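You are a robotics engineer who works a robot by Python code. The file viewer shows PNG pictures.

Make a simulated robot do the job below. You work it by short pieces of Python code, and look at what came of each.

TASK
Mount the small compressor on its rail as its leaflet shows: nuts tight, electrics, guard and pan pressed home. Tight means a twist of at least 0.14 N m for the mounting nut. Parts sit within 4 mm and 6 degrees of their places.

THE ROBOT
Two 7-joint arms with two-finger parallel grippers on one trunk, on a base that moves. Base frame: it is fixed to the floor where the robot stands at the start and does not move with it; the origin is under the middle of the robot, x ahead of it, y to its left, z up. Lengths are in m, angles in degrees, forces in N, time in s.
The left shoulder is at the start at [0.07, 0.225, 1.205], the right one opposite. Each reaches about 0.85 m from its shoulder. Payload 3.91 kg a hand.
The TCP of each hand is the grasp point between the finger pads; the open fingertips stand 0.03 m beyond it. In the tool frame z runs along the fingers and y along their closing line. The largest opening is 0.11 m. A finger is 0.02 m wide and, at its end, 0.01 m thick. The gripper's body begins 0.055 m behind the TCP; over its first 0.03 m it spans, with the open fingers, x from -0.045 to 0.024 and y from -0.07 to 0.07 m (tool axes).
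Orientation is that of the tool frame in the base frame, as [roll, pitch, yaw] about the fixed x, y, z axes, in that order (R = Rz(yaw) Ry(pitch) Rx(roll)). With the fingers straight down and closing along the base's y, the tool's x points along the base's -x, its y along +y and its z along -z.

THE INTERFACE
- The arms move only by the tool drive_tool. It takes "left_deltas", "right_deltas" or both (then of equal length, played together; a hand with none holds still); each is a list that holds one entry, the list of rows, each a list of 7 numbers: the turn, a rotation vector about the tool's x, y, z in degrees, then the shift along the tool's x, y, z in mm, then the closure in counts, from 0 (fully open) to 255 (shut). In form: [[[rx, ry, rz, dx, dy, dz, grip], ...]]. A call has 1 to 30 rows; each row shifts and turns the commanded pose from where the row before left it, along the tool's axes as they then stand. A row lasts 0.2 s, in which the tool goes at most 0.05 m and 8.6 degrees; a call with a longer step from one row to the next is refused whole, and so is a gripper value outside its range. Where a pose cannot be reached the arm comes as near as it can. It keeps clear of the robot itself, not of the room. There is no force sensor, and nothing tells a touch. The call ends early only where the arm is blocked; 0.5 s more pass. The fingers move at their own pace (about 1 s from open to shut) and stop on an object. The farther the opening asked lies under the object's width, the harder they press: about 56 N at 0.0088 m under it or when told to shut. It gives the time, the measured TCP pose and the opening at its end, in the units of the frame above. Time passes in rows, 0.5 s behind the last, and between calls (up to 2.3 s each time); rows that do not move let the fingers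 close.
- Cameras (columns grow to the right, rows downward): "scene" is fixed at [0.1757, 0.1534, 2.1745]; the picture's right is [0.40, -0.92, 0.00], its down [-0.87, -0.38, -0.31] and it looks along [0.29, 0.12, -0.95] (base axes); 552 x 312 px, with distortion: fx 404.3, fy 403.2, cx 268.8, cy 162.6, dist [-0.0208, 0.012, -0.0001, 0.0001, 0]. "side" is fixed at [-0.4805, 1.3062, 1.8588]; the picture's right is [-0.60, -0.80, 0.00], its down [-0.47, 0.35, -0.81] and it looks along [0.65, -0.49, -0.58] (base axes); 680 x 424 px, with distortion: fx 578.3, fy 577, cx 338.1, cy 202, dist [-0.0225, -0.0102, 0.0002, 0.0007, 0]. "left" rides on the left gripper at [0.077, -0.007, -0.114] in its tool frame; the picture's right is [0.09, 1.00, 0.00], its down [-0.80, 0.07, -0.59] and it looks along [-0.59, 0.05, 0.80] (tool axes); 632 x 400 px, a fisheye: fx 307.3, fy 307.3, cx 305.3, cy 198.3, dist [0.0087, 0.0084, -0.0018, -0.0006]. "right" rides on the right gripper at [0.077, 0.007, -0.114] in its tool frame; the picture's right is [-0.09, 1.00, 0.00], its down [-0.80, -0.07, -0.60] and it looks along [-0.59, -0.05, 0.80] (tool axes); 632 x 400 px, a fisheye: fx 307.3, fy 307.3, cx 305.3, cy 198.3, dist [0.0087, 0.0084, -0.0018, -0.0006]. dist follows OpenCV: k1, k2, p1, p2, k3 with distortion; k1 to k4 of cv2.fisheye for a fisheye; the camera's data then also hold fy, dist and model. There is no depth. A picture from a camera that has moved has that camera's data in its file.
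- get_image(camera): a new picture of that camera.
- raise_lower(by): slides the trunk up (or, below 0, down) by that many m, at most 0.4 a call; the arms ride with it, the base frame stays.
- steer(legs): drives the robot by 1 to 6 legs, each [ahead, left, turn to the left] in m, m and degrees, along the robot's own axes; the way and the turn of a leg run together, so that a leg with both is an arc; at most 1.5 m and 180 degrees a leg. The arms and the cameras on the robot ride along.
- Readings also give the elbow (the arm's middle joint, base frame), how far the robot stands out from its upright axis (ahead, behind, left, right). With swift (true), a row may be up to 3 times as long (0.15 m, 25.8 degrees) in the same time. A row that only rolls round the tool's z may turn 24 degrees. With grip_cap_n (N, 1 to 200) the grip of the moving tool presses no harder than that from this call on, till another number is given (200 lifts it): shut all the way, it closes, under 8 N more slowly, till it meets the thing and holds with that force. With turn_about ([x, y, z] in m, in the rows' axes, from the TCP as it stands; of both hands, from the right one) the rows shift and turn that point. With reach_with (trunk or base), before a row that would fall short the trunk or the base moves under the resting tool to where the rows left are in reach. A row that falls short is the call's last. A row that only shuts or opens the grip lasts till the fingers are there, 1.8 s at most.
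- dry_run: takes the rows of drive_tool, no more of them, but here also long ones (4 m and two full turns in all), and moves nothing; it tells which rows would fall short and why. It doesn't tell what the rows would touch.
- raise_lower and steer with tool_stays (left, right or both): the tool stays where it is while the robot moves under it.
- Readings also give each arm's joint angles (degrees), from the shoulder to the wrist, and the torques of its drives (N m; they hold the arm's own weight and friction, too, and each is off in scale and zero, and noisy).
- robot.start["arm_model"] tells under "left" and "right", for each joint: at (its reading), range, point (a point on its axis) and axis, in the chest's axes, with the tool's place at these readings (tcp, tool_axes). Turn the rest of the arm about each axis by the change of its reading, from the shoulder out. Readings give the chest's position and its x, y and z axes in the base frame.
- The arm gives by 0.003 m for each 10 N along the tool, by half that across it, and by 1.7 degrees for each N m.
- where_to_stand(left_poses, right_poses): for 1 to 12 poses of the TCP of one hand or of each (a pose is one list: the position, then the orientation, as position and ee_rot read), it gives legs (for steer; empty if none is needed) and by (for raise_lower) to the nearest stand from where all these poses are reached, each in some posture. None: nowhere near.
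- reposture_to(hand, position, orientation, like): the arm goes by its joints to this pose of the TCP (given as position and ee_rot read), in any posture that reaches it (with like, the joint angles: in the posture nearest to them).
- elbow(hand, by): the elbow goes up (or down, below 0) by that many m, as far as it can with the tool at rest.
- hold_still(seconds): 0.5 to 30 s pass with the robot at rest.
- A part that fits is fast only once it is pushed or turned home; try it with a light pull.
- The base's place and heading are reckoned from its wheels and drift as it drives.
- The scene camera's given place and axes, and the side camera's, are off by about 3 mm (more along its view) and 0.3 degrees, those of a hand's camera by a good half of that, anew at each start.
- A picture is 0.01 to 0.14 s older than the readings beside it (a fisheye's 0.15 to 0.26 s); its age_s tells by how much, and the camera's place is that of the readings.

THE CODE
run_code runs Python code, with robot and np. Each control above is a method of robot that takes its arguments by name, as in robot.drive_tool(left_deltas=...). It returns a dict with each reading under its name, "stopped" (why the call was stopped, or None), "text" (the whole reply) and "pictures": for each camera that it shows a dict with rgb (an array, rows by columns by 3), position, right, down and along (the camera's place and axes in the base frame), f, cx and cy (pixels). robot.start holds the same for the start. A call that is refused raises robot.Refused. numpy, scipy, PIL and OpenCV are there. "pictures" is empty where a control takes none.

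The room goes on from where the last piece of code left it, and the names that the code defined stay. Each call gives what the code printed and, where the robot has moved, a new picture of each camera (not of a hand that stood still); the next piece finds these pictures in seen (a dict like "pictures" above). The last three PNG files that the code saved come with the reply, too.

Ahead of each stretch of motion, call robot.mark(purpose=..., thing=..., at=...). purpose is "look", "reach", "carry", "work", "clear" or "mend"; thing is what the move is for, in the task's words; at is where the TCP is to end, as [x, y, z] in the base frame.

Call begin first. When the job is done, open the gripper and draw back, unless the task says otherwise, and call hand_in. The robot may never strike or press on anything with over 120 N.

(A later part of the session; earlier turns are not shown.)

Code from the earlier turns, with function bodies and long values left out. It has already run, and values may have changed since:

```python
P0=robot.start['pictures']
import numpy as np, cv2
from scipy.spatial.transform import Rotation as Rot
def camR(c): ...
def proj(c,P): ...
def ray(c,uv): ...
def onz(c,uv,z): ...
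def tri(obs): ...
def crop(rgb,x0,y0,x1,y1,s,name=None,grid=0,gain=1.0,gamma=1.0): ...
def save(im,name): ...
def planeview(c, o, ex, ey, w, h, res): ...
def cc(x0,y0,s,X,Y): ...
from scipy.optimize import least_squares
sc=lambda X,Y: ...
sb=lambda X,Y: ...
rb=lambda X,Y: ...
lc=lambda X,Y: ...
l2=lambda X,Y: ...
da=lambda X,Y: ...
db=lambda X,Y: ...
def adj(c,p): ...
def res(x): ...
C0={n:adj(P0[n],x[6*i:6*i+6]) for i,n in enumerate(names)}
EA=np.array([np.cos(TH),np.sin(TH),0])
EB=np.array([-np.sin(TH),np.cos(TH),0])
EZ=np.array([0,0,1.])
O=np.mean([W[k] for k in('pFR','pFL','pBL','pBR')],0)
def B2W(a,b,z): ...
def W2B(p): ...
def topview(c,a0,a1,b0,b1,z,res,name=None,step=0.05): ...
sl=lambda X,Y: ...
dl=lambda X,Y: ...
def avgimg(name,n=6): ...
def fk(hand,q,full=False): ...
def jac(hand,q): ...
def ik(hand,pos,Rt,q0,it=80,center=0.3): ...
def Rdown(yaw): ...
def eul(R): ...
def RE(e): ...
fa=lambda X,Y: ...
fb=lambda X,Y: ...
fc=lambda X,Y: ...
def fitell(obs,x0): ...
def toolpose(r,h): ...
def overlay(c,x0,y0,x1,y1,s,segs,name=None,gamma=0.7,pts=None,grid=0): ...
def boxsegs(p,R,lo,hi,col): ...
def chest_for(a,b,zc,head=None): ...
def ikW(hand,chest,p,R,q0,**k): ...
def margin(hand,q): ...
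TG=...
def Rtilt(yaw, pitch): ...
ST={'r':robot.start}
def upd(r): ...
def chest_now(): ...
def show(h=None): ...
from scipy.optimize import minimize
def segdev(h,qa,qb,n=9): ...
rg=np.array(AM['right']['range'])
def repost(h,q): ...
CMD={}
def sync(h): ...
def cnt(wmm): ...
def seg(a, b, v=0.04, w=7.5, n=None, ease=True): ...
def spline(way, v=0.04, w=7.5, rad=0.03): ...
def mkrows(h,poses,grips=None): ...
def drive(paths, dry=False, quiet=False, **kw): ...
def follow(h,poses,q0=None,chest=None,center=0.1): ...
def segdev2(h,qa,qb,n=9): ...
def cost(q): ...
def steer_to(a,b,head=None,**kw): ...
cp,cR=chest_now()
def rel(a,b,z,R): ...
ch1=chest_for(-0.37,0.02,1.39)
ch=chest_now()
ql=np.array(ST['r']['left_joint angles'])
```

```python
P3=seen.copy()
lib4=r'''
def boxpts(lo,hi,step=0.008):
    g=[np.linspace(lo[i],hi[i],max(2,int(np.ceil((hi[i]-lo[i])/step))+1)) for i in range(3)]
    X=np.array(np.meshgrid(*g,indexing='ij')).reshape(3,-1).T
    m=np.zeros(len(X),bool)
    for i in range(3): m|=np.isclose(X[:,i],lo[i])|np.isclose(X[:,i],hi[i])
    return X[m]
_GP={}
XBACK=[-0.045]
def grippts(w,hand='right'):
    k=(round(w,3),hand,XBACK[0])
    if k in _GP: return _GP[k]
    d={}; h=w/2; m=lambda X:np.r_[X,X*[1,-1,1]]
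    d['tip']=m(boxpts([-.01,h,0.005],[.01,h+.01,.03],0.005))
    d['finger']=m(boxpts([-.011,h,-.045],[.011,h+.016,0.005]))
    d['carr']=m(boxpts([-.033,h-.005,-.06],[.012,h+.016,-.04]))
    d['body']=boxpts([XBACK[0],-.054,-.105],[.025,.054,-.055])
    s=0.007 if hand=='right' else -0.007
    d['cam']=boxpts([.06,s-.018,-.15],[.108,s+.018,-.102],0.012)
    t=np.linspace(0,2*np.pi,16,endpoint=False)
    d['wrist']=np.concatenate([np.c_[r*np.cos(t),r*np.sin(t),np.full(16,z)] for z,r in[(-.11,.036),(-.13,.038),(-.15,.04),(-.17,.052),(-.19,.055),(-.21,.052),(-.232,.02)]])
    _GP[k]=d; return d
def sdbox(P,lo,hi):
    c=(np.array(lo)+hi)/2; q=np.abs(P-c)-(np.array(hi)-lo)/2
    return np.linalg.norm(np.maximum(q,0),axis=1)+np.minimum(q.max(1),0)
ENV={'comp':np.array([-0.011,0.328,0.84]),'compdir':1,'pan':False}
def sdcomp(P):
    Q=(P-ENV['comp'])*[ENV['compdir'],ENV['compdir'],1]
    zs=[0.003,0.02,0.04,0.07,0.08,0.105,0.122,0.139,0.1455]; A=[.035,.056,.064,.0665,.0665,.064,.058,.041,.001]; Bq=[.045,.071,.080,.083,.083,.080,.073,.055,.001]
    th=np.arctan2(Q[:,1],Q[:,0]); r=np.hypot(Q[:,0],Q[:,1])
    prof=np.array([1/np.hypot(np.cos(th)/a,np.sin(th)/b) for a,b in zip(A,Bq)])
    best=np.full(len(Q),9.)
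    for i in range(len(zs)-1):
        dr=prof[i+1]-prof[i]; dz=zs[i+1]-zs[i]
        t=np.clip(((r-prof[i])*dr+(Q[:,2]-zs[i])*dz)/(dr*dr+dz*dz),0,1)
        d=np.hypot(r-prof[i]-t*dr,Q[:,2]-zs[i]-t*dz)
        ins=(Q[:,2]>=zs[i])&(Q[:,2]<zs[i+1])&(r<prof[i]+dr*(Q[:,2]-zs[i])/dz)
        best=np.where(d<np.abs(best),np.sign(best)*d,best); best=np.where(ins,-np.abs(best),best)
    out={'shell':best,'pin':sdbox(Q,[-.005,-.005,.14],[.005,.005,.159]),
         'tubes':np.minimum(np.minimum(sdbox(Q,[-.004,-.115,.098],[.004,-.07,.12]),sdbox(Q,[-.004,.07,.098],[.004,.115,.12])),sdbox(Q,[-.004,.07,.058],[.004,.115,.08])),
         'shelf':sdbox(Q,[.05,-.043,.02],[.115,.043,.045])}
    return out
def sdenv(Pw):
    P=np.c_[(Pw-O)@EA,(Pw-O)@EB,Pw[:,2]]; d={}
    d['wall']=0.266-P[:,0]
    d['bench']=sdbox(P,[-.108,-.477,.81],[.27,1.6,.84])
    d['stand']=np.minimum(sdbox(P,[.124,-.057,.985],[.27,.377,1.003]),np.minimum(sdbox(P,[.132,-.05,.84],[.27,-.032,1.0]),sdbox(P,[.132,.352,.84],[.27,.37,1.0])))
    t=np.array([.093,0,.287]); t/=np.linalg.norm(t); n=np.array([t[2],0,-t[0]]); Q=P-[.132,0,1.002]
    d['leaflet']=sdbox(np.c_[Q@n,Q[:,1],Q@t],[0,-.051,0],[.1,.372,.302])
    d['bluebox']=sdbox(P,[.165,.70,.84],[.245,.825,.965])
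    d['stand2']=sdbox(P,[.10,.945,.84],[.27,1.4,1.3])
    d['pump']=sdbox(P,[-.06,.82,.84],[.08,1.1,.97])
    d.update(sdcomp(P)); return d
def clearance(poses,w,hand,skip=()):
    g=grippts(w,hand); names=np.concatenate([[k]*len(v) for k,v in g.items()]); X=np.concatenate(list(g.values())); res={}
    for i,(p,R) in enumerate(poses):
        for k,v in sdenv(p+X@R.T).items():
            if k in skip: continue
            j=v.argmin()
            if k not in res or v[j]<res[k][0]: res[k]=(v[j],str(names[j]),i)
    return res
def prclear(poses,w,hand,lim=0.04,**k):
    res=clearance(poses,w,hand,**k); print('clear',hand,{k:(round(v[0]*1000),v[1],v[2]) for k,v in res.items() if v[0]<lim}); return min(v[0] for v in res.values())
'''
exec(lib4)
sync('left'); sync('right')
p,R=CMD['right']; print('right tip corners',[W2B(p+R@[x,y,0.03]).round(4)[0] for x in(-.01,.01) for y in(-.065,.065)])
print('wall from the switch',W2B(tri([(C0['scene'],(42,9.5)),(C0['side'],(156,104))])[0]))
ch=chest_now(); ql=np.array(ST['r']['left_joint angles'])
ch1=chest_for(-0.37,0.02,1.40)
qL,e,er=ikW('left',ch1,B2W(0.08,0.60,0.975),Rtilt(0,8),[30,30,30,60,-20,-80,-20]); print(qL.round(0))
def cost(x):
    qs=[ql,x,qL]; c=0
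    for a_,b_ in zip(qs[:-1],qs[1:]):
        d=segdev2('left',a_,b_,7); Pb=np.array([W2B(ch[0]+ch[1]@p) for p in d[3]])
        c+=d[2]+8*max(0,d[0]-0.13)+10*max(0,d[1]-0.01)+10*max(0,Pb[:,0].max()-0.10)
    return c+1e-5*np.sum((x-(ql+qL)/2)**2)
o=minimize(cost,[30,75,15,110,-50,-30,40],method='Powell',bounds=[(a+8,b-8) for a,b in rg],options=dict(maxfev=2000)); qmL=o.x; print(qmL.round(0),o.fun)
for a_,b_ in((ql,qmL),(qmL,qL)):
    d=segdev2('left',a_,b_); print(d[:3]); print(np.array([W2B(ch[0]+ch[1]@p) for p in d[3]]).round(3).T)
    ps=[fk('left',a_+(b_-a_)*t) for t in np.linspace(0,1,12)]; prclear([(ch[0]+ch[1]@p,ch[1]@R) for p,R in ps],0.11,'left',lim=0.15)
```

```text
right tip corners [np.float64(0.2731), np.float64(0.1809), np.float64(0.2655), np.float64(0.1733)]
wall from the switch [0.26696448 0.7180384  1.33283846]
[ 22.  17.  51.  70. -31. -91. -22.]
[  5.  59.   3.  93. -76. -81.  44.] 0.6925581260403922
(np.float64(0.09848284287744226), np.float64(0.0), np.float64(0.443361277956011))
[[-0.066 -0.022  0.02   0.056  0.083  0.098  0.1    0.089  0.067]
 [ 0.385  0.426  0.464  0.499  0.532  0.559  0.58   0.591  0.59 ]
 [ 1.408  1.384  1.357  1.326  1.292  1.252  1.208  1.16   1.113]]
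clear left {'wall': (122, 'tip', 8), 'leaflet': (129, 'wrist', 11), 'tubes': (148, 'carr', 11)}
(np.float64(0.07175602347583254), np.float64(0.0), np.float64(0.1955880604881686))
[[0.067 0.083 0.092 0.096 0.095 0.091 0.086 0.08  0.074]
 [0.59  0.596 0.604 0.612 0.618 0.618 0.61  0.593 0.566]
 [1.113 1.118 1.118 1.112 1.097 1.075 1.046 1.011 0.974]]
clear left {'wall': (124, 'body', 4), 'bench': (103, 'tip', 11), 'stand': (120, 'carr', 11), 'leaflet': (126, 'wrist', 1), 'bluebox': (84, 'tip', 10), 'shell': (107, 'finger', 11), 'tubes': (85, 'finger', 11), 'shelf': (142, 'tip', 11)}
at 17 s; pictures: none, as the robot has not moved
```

```python
ch=chest_now()
def rel(a,b,z,R):
    p=ch1[1].T@(B2W(a,b,z)-ch1[0]); return (ch[0]+ch[1]@p,ch[1]@ch1[1].T@R)
tgt=rel(0.128,-0.326,0.955,Rdown(0))
mid=seg(CMD['right'],tgt,n=4,ease=False)[0]; mid=(mid[0]-0.055*EA,mid[1])
mid2=seg(CMD['right'],tgt,n=4,ease=False)[2]; mid2=(mid2[0]-0.01*EA,mid2[1]@Rot.from_euler('y',-8,degrees=True).as_matrix())
path=spline([CMD['right'],mid,mid2,tgt]); print(len(path)); print(follow('right',path)[::2].round(0))
print([round(clearance([q],0.11,'right')['wall'][0]*1000) for q in [CMD['right']]+path])
g=list(np.linspace(0,cnt(50),len(path)).round())
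r=drive({'right':(path,g)},dry=True)
if 'every row' in r['text']:
    robot.mark(purpose='reach',thing='first rubber grommet',at=B2W(0.128,-0.326,0.955).tolist())
    drive({'right':(path,g)})
    robot.mark(purpose='reach',thing='rubber grommet on the left',at=B2W(0.08,0.60,0.975).tolist())
    repost('left',qmL); repost('left',qL); show('left')
```

```text
15
[[  49.   34.  -45.  101.   -9. -102.  -44.    0.    0.]
 [  39.   36.  -40.  108.   -2. -109.  -39.    0.    0.]
 [  29.   35.  -34.  109.    6. -110.  -35.    0.    0.]
 [  22.   31.  -27.  106.   13. -107.  -33.    0.    0.]
 [  15.   24.  -17.  103.   19. -102.  -34.    0.    0.]
 [  11.   15.   -7.   97.   23.  -98.  -36.    0.    0.]
 [  12.    9.    2.   90.   26.  -99.  -36.    0.    0.]
 [  13.    6.    8.   84.   27.  -99.  -36.    0.    0.]]
[-7, 2, 28, 58, 83, 96, 104, 109, 115, 121, 127, 133, 141, 149, 148, 148]
dry: every row is in reach
right abz [  63.1 -362.1  952.7] err [ 0.4 -0.5 -1. ] [-0.01  0.03 -0.11] w 49.9 q [16, 8, 2, 80, 49, -100, -53] tq [14.34, 3.5, 0.5, 9.79, 0.0, 0.01, 0.14]
left abz [ 73.1 568.2 974.2] rot [-3.7  7.6 -0.1] w 110.1 q [21.2, 16.0, 51.8, 71.0, -32.0, -91.9, -21.5] tq [9.89, 10.1, -0.63, 8.38, -0.07, 0.03, 0.03]
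t 27.1 chest [-411.   19. 1401.] head [0.1803, 0.0766, 16.4]
at 27 s; pictures: scene, right, left, side
```

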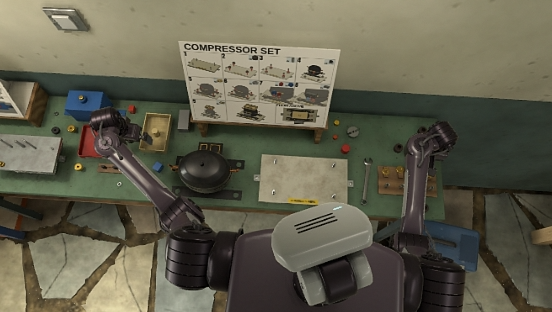

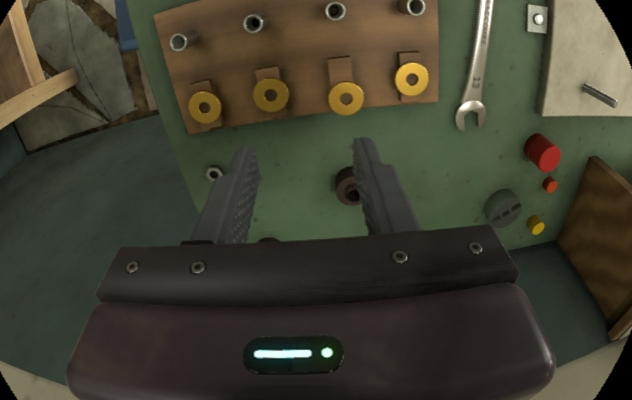

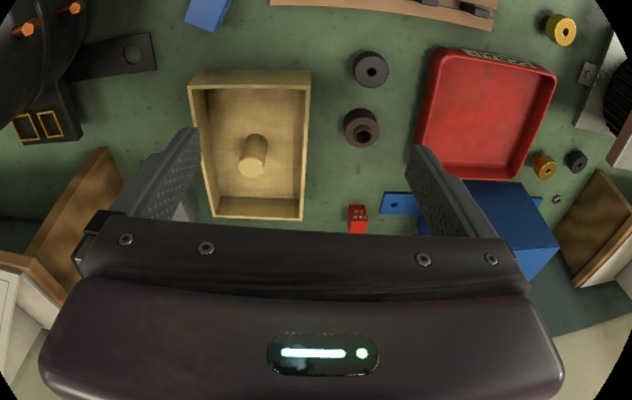

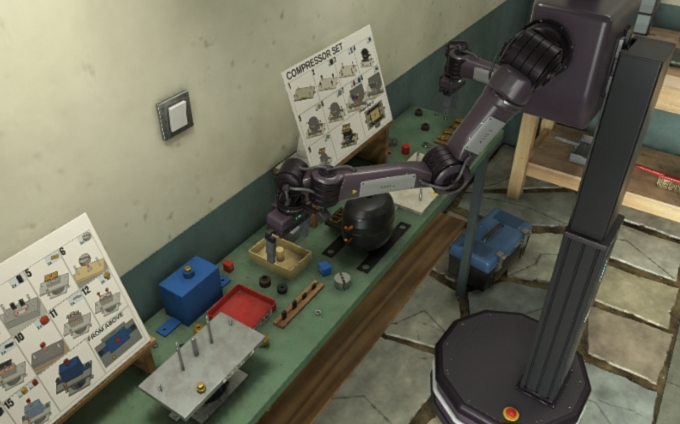

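```python
P4=seen.copy(); r4=ST['r']
robot.mark(purpose='reach',thing='first rubber grommet',at=B2W(0.128,-0.326,0.955).tolist())
steer_to(-0.37,0.02); show()
```

```text
left abz [ 83.4 597.1 972.6] rot [-0.3  7.7 -0. ] w 110.1 q [21.2, 16.0, 52.0, 71.0, -32.1, -91.9, -21.6] tq [9.75, 9.45, -0.14, 8.74, -0.13, -0.1, -0.09]
right abz [ 129.7 -331.5  951.5] rot [-0.3 -0.2  0.2] w 49.9 q [16.4, 8.7, 1.2, 79.3, 52.8, -100.0, -56.1] tq [13.71, 3.33, 0.76, 9.41, 0.04, -0.05, 0.09]
t 28.7 chest [-367.   20. 1402.] head [0.217, 0.0862, 19.6]
at 29 s; pictures: scene, right, left, side
```

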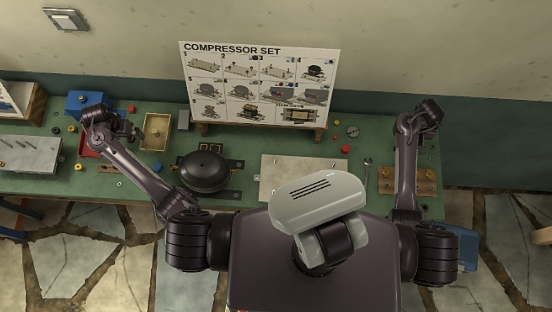

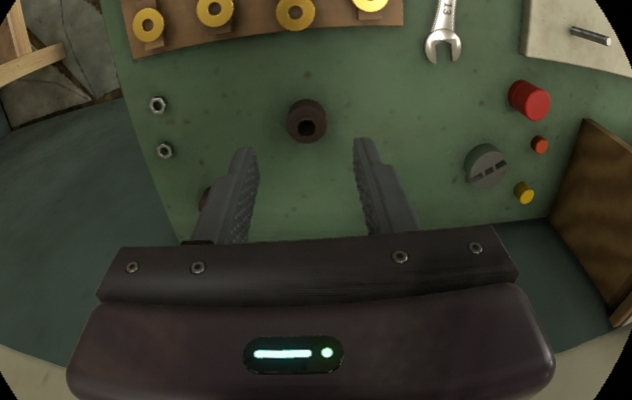

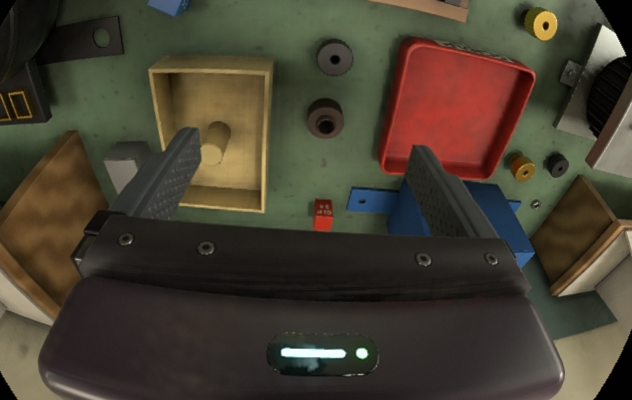

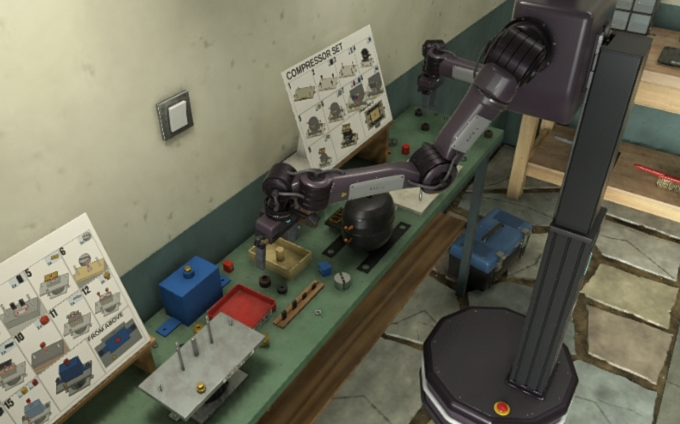

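```python
P5=seen.copy(); r5=ST['r']
CT={}
for h in('left','right'):
    acc=[]
    for PP,rr in((P0,robot.start),(P4,r4),(P5,r5)):
        p,R=toolpose(rr,h); c=PP[h]; t=R.T@(c['position']-p); Rc=camR(c)@R; acc.append((t,Rc)); print(h,(t*1000).round(2),Rc.round(4).tolist())
    c=dict(P5[h]); c['position']=np.mean([a[0] for a in acc],0); Rc=Rot.from_matrix([a[1] for a in acc]).mean().as_matrix(); c['right'],c['down'],c['along']=Rc; CT[h]=c
def fingsegs(w,p=np.zeros(3),R=np.eye(3)):
    return boxsegs(p,R,[-.01,w/2,-.03],[.01,w/2+.01,.03],(255,0,0))+boxsegs(p,R,[-.01,-w/2-.01,-.03],[.01,-w/2,.03],(255,0,0))
c=dict(CT['right']); c['rgb']=avgimg('right')['rgb']
overlay(c,190,90,430,260,6,[],'a.png',gamma=0.55,grid=20)
overlay(c,190,90,430,260,6,fingsegs(0.0499),'b.png',gamma=0.55)
c=dict(CT['left']); c['rgb']=avgimg('left')['rgb']
overlay(c,110,90,500,250,4,fingsegs(0.110),'c.png',gamma=0.55)
```

```text
left [  77.    -6.4 -114.6] [[0.0893, 0.996, 0.0019], [-0.802, 0.073, -0.5928], [-0.5906, 0.0514, 0.8053]]
left [  78.02   -7.4  -114.64] [[0.0891, 0.996, -0.0004], [-0.8012, 0.0715, -0.5941], [-0.5917, 0.0533, 0.8044]]
left [  77.97   -7.92 -116.19] [[0.0863, 0.9963, -0.0012], [-0.8018, 0.0687, -0.5936], [-0.5913, 0.0522, 0.8048]]
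right [  78.3     6.4  -113.97] [[-0.0873, 0.9962, 0.0005], [-0.8006, -0.0699, -0.595], [-0.5927, -0.0523, 0.8037]]
right [  76.87    7.09 -113.6 ] [[-0.089, 0.996, 0.0015], [-0.8007, -0.0707, -0.5948], [-0.5924, -0.0542, 0.8039]]
right [  78.37    6.02 -116.85] [[-0.0874, 0.9962, 0.0003], [-0.8021, -0.0702, -0.593], [-0.5908, -0.0521, 0.8052]]
at 29 s; pictures: a.png, b.png, c.png
```

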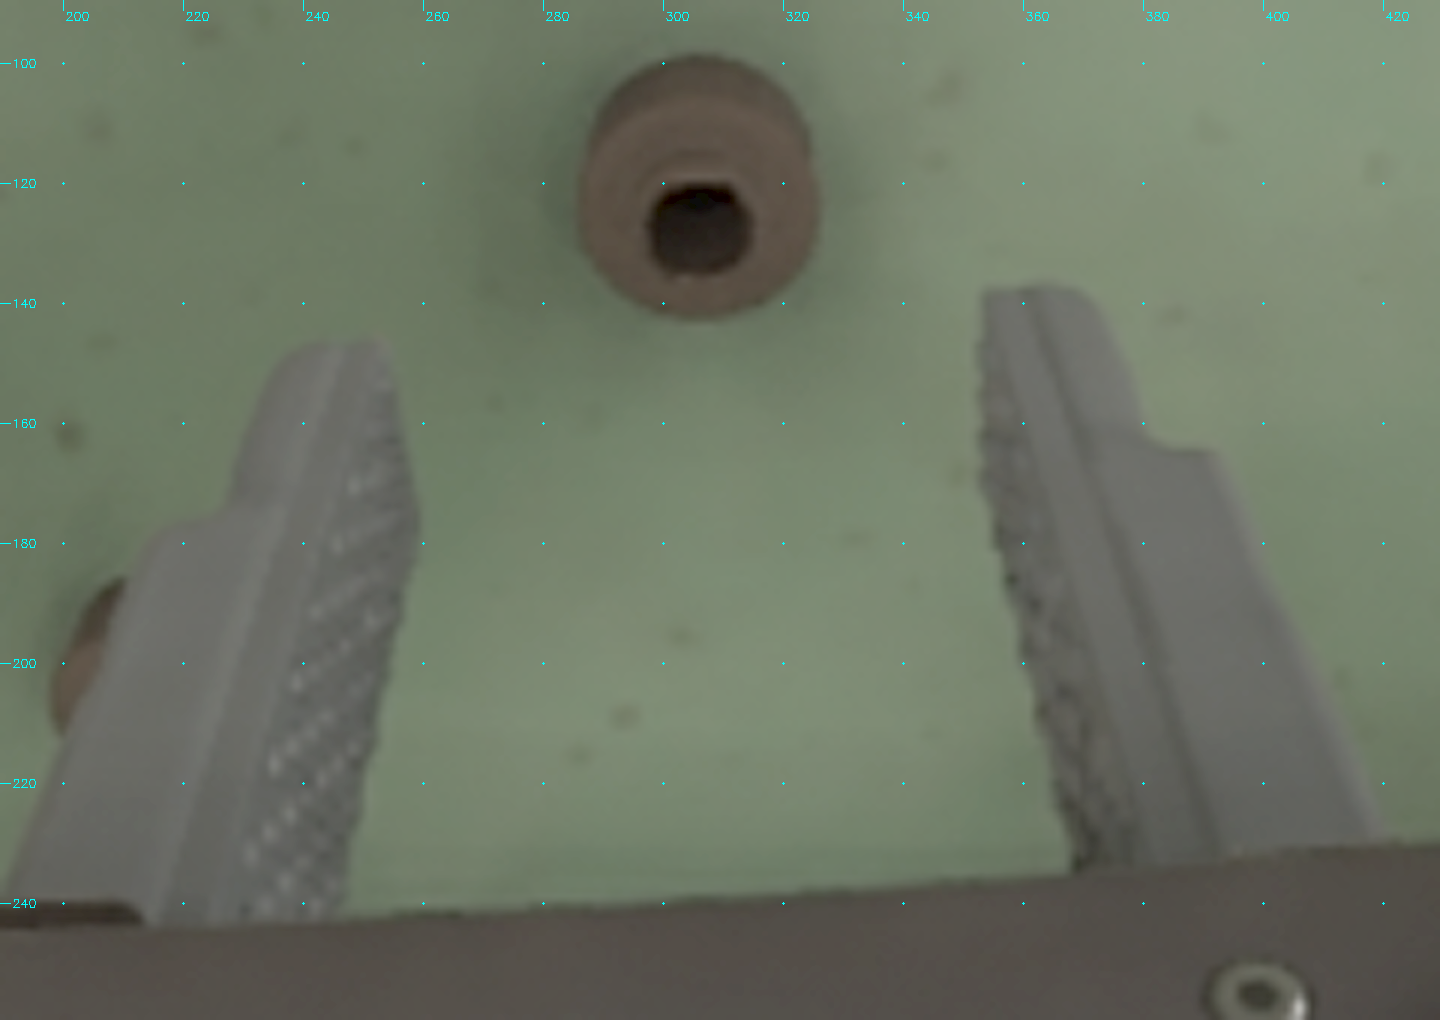

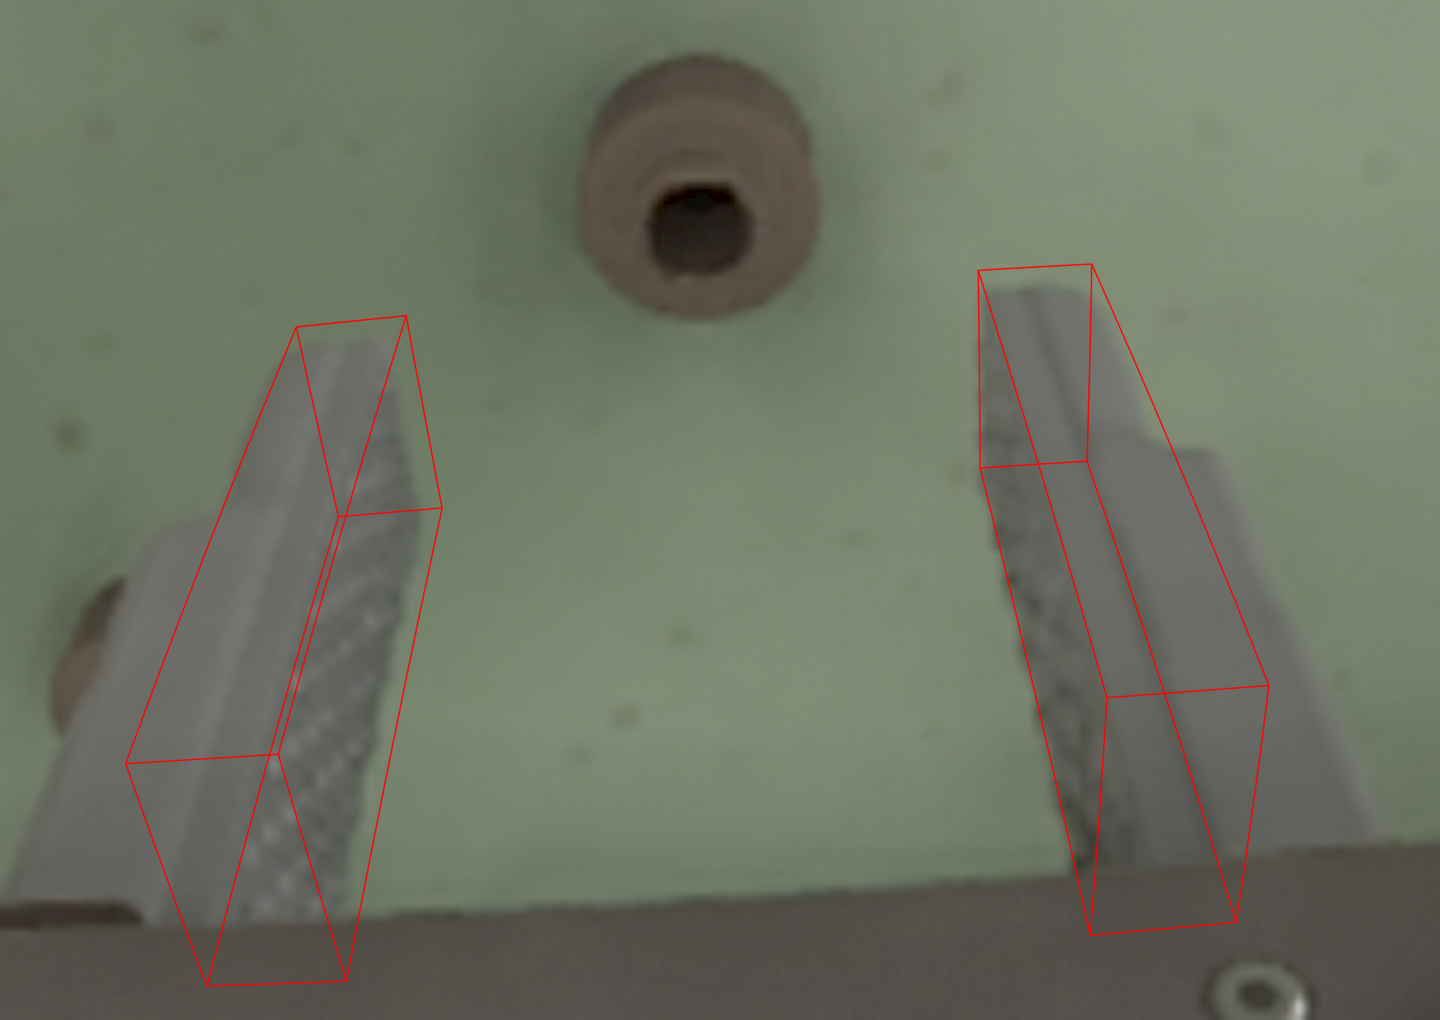

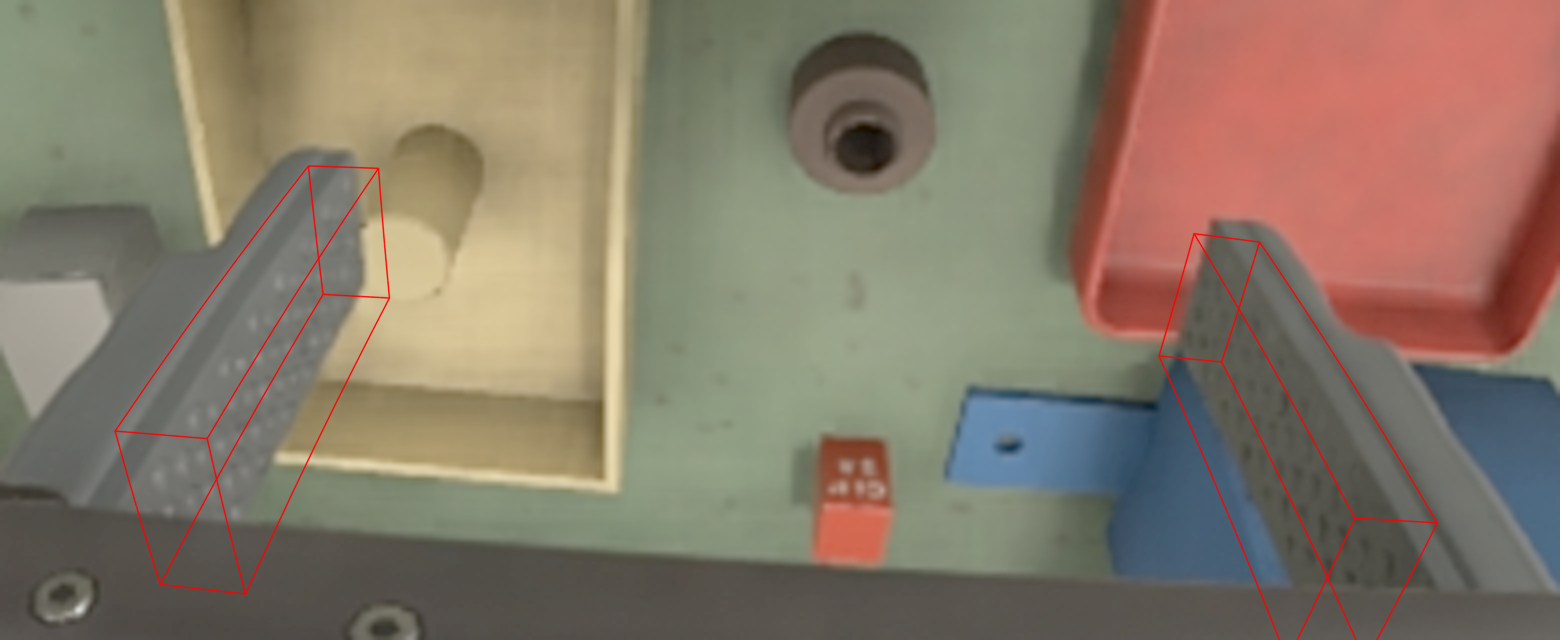

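```python
A5={h:avgimg(h,8) for h in('left','right')}
def tile(ims,cols):
    H=max(i.shape[0] for i in ims); Wd=max(i.shape[1] for i in ims); rows=-(-len(ims)//cols)
    out=np.zeros((rows*(H+4),cols*(Wd+4),3),np.uint8)
    for k,i in enumerate(ims): out[k//cols*(H+4):k//cols*(H+4)+i.shape[0],k%cols*(Wd+4):k%cols*(Wd+4)+i.shape[1]]=i
    return out
def stretch(im):
    lo_,hi_=np.percentile(im,0.5),np.percentile(im,99.5); return np.clip((im.astype(float)-lo_)/(hi_-lo_)*255,0,255).astype(np.uint8)
def zc(c,x,y,w,h,s,grid=10,gamma=0.8):
    rgb=c['rgb'].copy(); x=int(x); y=int(y); x=max(x,0); y=max(y,0); rgb[y:y+h,x:x+w]=stretch(rgb[y:y+h,x:x+w]); return crop(rgb,x,y,x+w,y+h,s,grid=grid,gamma=gamma)
save(tile([zc(P3['right'],175,140,45,60,10),zc(P3['right'],395,125,45,60,10),zc(A5['right'],225,135,45,60,10),zc(A5['right'],340,125,45,60,10),zc(P0['left'],170,115,45,60,10),zc(P0['left'],395,135,45,60,10)],3),'a.png')
def blob(c,x,y,r=10):
    g=cv2.resize(c['rgb'][y-r:y+r+1,x-r:x+r+1].mean(2).astype(np.float32),None,fx=8,fy=8,interpolation=cv2.INTER_CUBIC); return g
save(tile([zc(A5['right'],x-15,y-15,30,30,11) for x,y in[(132,267),(198,267),(400,257),(475,248)]]+[zc(A5['left'],x-15,y-15,30,30,11) for x,y in[(126,239),(206,248),(423,259),(491,258)]],4),'b.png')
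```

```text
at 29 s; pictures: a.png, b.png
```

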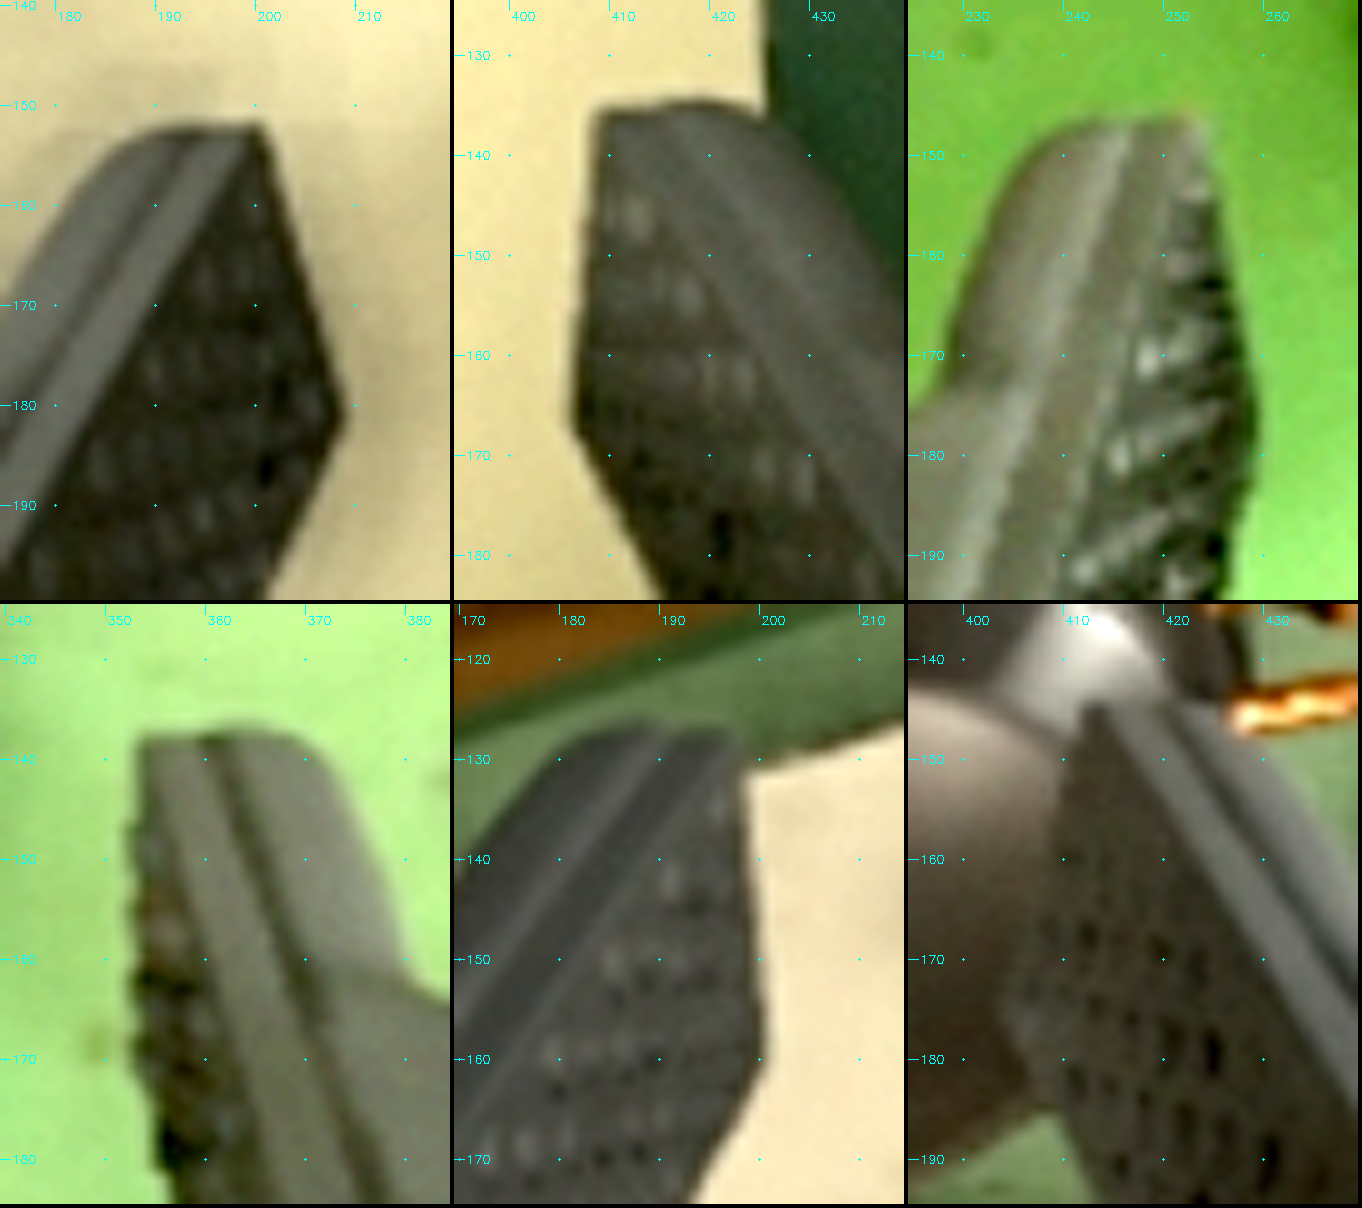

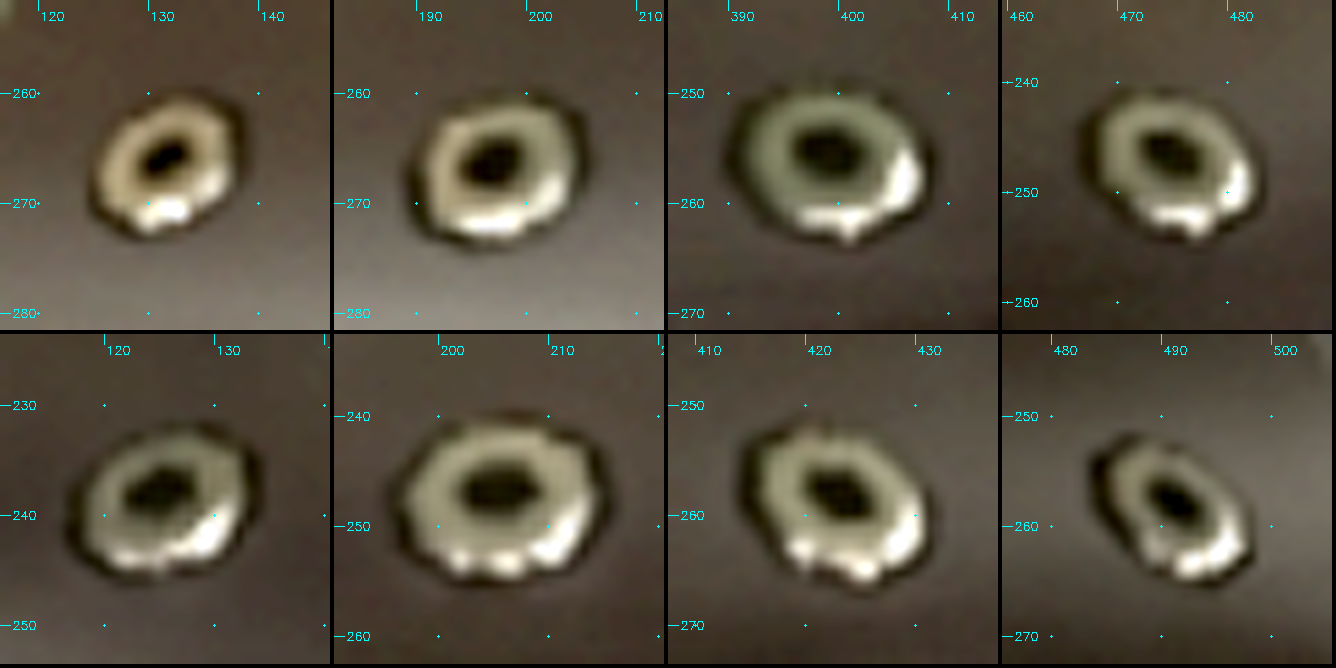

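```python
CN={}
for h,s in(('left',1),('right',-1)):
    c=dict(P5[h]); c['position']=np.array([0.0772,-0.007*s,-0.1142]); c['right']=np.array([0.0885*s,0.996,0]); c['down']=np.array([-0.8013,0.0712*s,-0.594]); c['along']=np.array([-0.5916,0.0526*s,0.8046]); CN[h]=c
FO=[('right',0.1097,-1,1,(200.8,151.7)),('right',0.1097,-1,-1,(209.2,180.7)),('right',0.1097,1,1,(408.7,135.3)),('right',0.1097,1,-1,(406.0,166.5)),
('right',0.0499,-1,1,(254.3,145.8)),('right',0.0499,-1,-1,(259.7,178.5)),('right',0.0499,1,1,(353.1,137.8)),('right',0.0499,1,-1,(352.6,170.3)),
('left',0.1101,-1,1,(198.1,127.0)),('left',0.1101,-1,-1,(201.0,160.0)),('left',0.1101,1,1,(412.0,144.2)),('left',0.1101,1,-1,(404.2,175.5))]
SC={'right':[(131.5,265.9),(197.0,266.4),(399.0,255.5),(474.7,246.7)],'left':[(125.0,238.0),(205.5,247.0),(423.1,258.1),(491.2,257.8)]}
def resf(x):
    cs={'left':adj(CN['left'],x[:6]),'right':adj(CN['right'],x[6:12])}; hw,zt,yo,sx,sy1,sy2,sz=x[12:19]; r=[]
    for h,w,sy,sxx,uv in FO: r+=list((proj(cs[h],[sxx*hw,sy*(w/2+yo),zt])[0]-uv)/(0.3 if sxx>0 else 0.5))
    for h in SC:
        for y,uv in zip((-sy2,-sy1,sy1,sy2),SC[h]): r+=list((proj(cs[h],[sx,y,sz])[0]-uv)/0.2)
    for i,h in enumerate(('left','right')):
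        r+=list(camR(CN[h])@x[6*i:6*i+3]/[0.0018,0.0018,0.0035])+list(x[6*i+3:6*i+6]/np.radians(0.18))
    r+=[(hw-0.01)/0.0005,(zt-0.03)/0.0004,yo/0.0005]
    return np.array(r)
o=least_squares(resf,np.r_[np.zeros(12),0.01,0.03,0,0.024,0.025,0.047,-0.06],x_scale=1e-3); xf=o.x
print(o.fun.round(1)); sd=np.sqrt(np.diag(np.linalg.inv(o.jac.T@o.jac)))
for i,h in enumerate(('left','right')): print(h,(xf[6*i:6*i+3]*1000).round(2),np.degrees(xf[6*i+3:6*i+6]).round(2),'sd',(sd[6*i:6*i+3]*1000).round(2),np.degrees(sd[6*i+3:6*i+6]).round(2))
print((xf[12:]*1000).round(2),(sd[12:]*1000).round(2))
```

```text
[ 0.6 -0.6  1.   1.4 -0.1 -0.  -0.5  1.  -0.5 -0.1  1.  -2.8 -0.7  0.6
  1.1 -0.1 -0.6  1.2 -0.   0.8  1.8 -0.8 -1.3 -1.  -0.5  0.6  0.1 -0.1
  0.2 -0.2 -0.2 -0.2 -0.  -0.2  0.2 -0.8  0.1  0.3 -0.3  0.6 -0.4  0.6
  1.6 -2.  -0.1  0.2  0.  -0.9  0.1  0.   0.4 -0.6 -0.5 -0.2  1.4]
left [-4.36 -0.37  3.89] [-0.35 -0.02  0.04] sd [0.42 0.23 0.65] [0.06 0.13 0.07]
right [1.15 0.13 1.27] [ 0.01  0.07 -0.1 ] sd [0.44 0.24 0.66] [0.06 0.13 0.07]
[  9.75  29.92   0.7   24.32  24.71  45.04 -64.76] [0.08 0.39 0.17 0.89 0.43 0.78 0.94]
at 29 s; pictures: none, as the robot has not moved
```

```python
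lib5=r'''
from scipy.ndimage import map_coordinates, gaussian_filter
CAL={'left':adj(CN['left'],xf[:6]),'right':adj(CN['right'],xf[6:12])}
def mount(h,pose,rgb):
    p,R=pose; c=dict(CAL[h]); c['position']=p+R@CAL[h]['position']
    for k in('right','down','along'): c[k]=R@CAL[h][k]
    c['rgb']=rgb; c['tool']=(p,R); c['hand']=h; return c
def toolfrompic(h,c):
    R=camR(c).T@camR(CN[h]); return c['position']-R@CN[h]['position'],R
def shot(h,n=5,wcmd=0.0):
    c=avgimg(h,n); p1,R1=toolfrompic(h,c); p2,R2=toolpose(ST['r'],h)
    p=(p1+p2)/2; R=Rot.from_matrix([R1,R2]).mean().as_matrix()
    if wcmd: p=p*(1-wcmd)+CMD[h][0]*wcmd; R=Rot.from_matrix([R,CMD[h][1]]).mean([1-wcmd,wcmd]).as_matrix()
    o=mount(h,(p,R),c['rgb']); o['p1']=p1; o['p2']=p2; o['cmd']=CMD[h]; o['w']=ST['r'][h+'_width']; return o
def circ(c0,r,a0=0,a1=360,n=48,ax=None):
    # circle about the vertical; angle 0 is bench +a, 90 is +b
    t=np.radians(np.linspace(a0,a1,n)); e1,e2=(EA,EB) if ax is None else ax
    return np.asarray(c0)+r*(np.outer(np.cos(t),e1)+np.outer(np.sin(t),e2))
def edgefit(c,model,x0,prior=None,rngs=(3,2,1.5),sig=0.6,verbose=True,scale=1e-3):
    # model(x) -> list of 3D polylines (optionally with polarity); each point is drawn to the strongest edge across its line
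    cams=c if isinstance(c,list) else [c]
    imgs=[gaussian_filter(k['rgb'].astype(float),(sig,sig,0)) for k in cams]; x=np.array(x0,float)
    def curves(x):
        out=[]
        for m in model(x):
            if not isinstance(m,tuple): m=(m,)
            out.append((m[0],m[1] if len(m)>1 else 0,m[2] if len(m)>2 else 0))
        return out
    for rg_ in rngs:
        T=[]
        for P,pol,ci in curves(x):
            uv=proj(cams[ci],P); t=np.gradient(uv,axis=0); t/=np.linalg.norm(t,axis=1)[:,None]+1e-12; nn=np.c_[t[:,1],-t[:,0]]
            s=np.arange(-rg_-0.5,rg_+0.51,0.1); Q=uv[:,None]+s[None,:,None]*nn[:,None]
            prof=np.stack([map_coordinates(imgs[ci][...,k],[Q[...,1],Q[...,0]],order=3,mode='nearest') for k in range(3)],-1)
            d=prof[:,10:]-prof[:,:-10]; g=np.linalg.norm(d,axis=-1) if pol==0 else np.maximum(pol*d.mean(-1),0)*1.7
            j=g.argmax(1); gm=g.max(1); ok=(j>0)&(j<g.shape[1]-1)&(gm>2.5)&(uv[:,0]>2)&(uv[:,1]>2)&(uv[:,0]<629)&(uv[:,1]<397)
            T.append((uv+s[5:-5][j][:,None]*nn,nn,ok*np.minimum(1,gm/12)))
        def r(x):
            out=[np.sum((proj(cams[ci],P)-t[0])*t[1],1)*t[2]/0.3 for (P,pol,ci),t in zip(curves(x),T)]
            if prior: out.append(np.array(prior(x),float))
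            return np.concatenate(out)
        o=least_squares(r,x,loss='soft_l1',x_scale=scale); x=o.x
    if verbose: print('  fit rms px',round(0.3*np.sqrt(np.mean(o.fun**2)),2),'used',[int((t[2]>0).sum()) for t in T])
    return x
def look(c,P,half=40,s=8,segs=(),name=None,gamma=0.6,grid=0,st=True):
    u,v=proj(c,P)[0]; x0,y0=max(0,int(u-half)),max(0,int(v-half)); c=dict(c)
    if st:
        rgb=c['rgb'].copy(); rgb[y0:y0+2*half,x0:x0+2*half]=stretch(rgb[y0:y0+2*half,x0:x0+2*half]); c['rgb']=rgb
    return overlay(c,x0,y0,x0+2*half,y0+2*half,s,[((q[0] if isinstance(q,tuple) else q),(255,0,0)) for q in segs],name,gamma=gamma,grid=grid)
def camdir(c,P):
    d=c['position']-P; return np.degrees(np.arctan2(d@EB,d@EA))
ZT=0.840
'''
exec(lib5)
cl=shot('left'); cr=shot('right')
for c in(cl,cr): print((c['p1']-c['p2']).round(4))
def grom(x,c):
    P=B2W(x[0],x[1],x[2]); d=camdir(c,P)
    return [circ(P,x[3],d-65,d+65,16),circ(P+EZ*x[4],x[3],d+100,d+260,20),circ(P+EZ*x[4],x[3],d-65,d+65,16),circ(P+EZ*x[5],x[6],0,360,24)]
ims=[]
for c,uv in((cl,(326,126.5)),(cr,(306,127.5))):
    p=W2B(onz(c,uv,0.862))
    x=edgefit(c,lambda x:grom(x,c),[p[0],p[1],0.84,0.015,0.016,0.022,0.0055],prior=lambda x:[(x[2]-0.84)/0.00002]); print((x*1000).round(2))
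    ims+=[look(c,B2W(*x[:3])+EZ*0.01,30,10,grom(x,c)),look(c,B2W(*x[:3])+EZ*0.01,30,10)]
save(tile(ims,2),'a.png')
```

```text
[-0.0007 -0.0013  0.0018]
[-0.0009 -0.0013  0.0026]
  fit rms px 0.24 used [16, 20, 16, 24]
[119.66 615.07 840.    14.96  16.77  22.94   6.2 ]
  fit rms px 0.2 used [16, 20, 14, 24]
[ 137.35 -332.22  840.     14.9    17.09   22.38    6.38]
at 29 s; pictures: a.png
```

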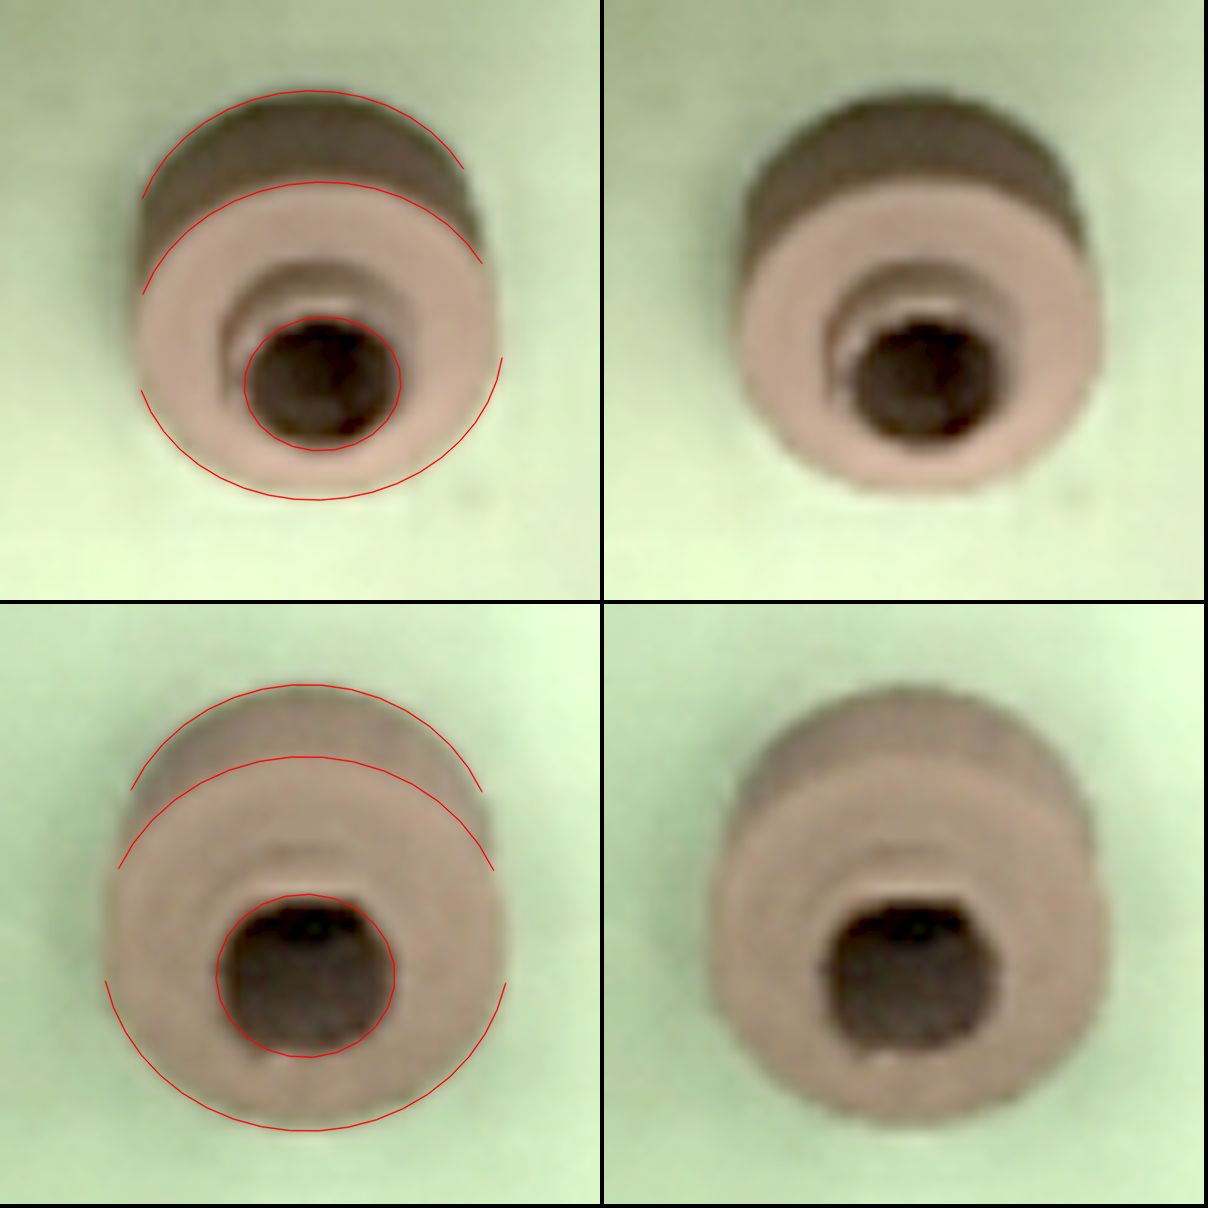

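```python
topview(cl,-0.02,0.27,0.38,0.96,0.85,0.0004,'a.png',step=0.02)
topview(cr,0.02,0.27,-0.49,-0.04,0.846,0.0003,'b.png',step=0.02)
for uv in[(273,59),(150,68),(264,211)]:
    print([W2B(onz(cl,uv,z)).round(4) for z in(0.862,0.868)])
```

```text
[array([0.0668, 0.5718, 0.862 ]), array([0.0648, 0.5723, 0.868 ])]
[array([0.0735, 0.4771, 0.862 ]), array([0.0713, 0.4803, 0.868 ])]
[array([0.2215, 0.5656, 0.862 ]), array([0.2151, 0.5663, 0.868 ])]
at 29 s; pictures: a.png, b.png
```

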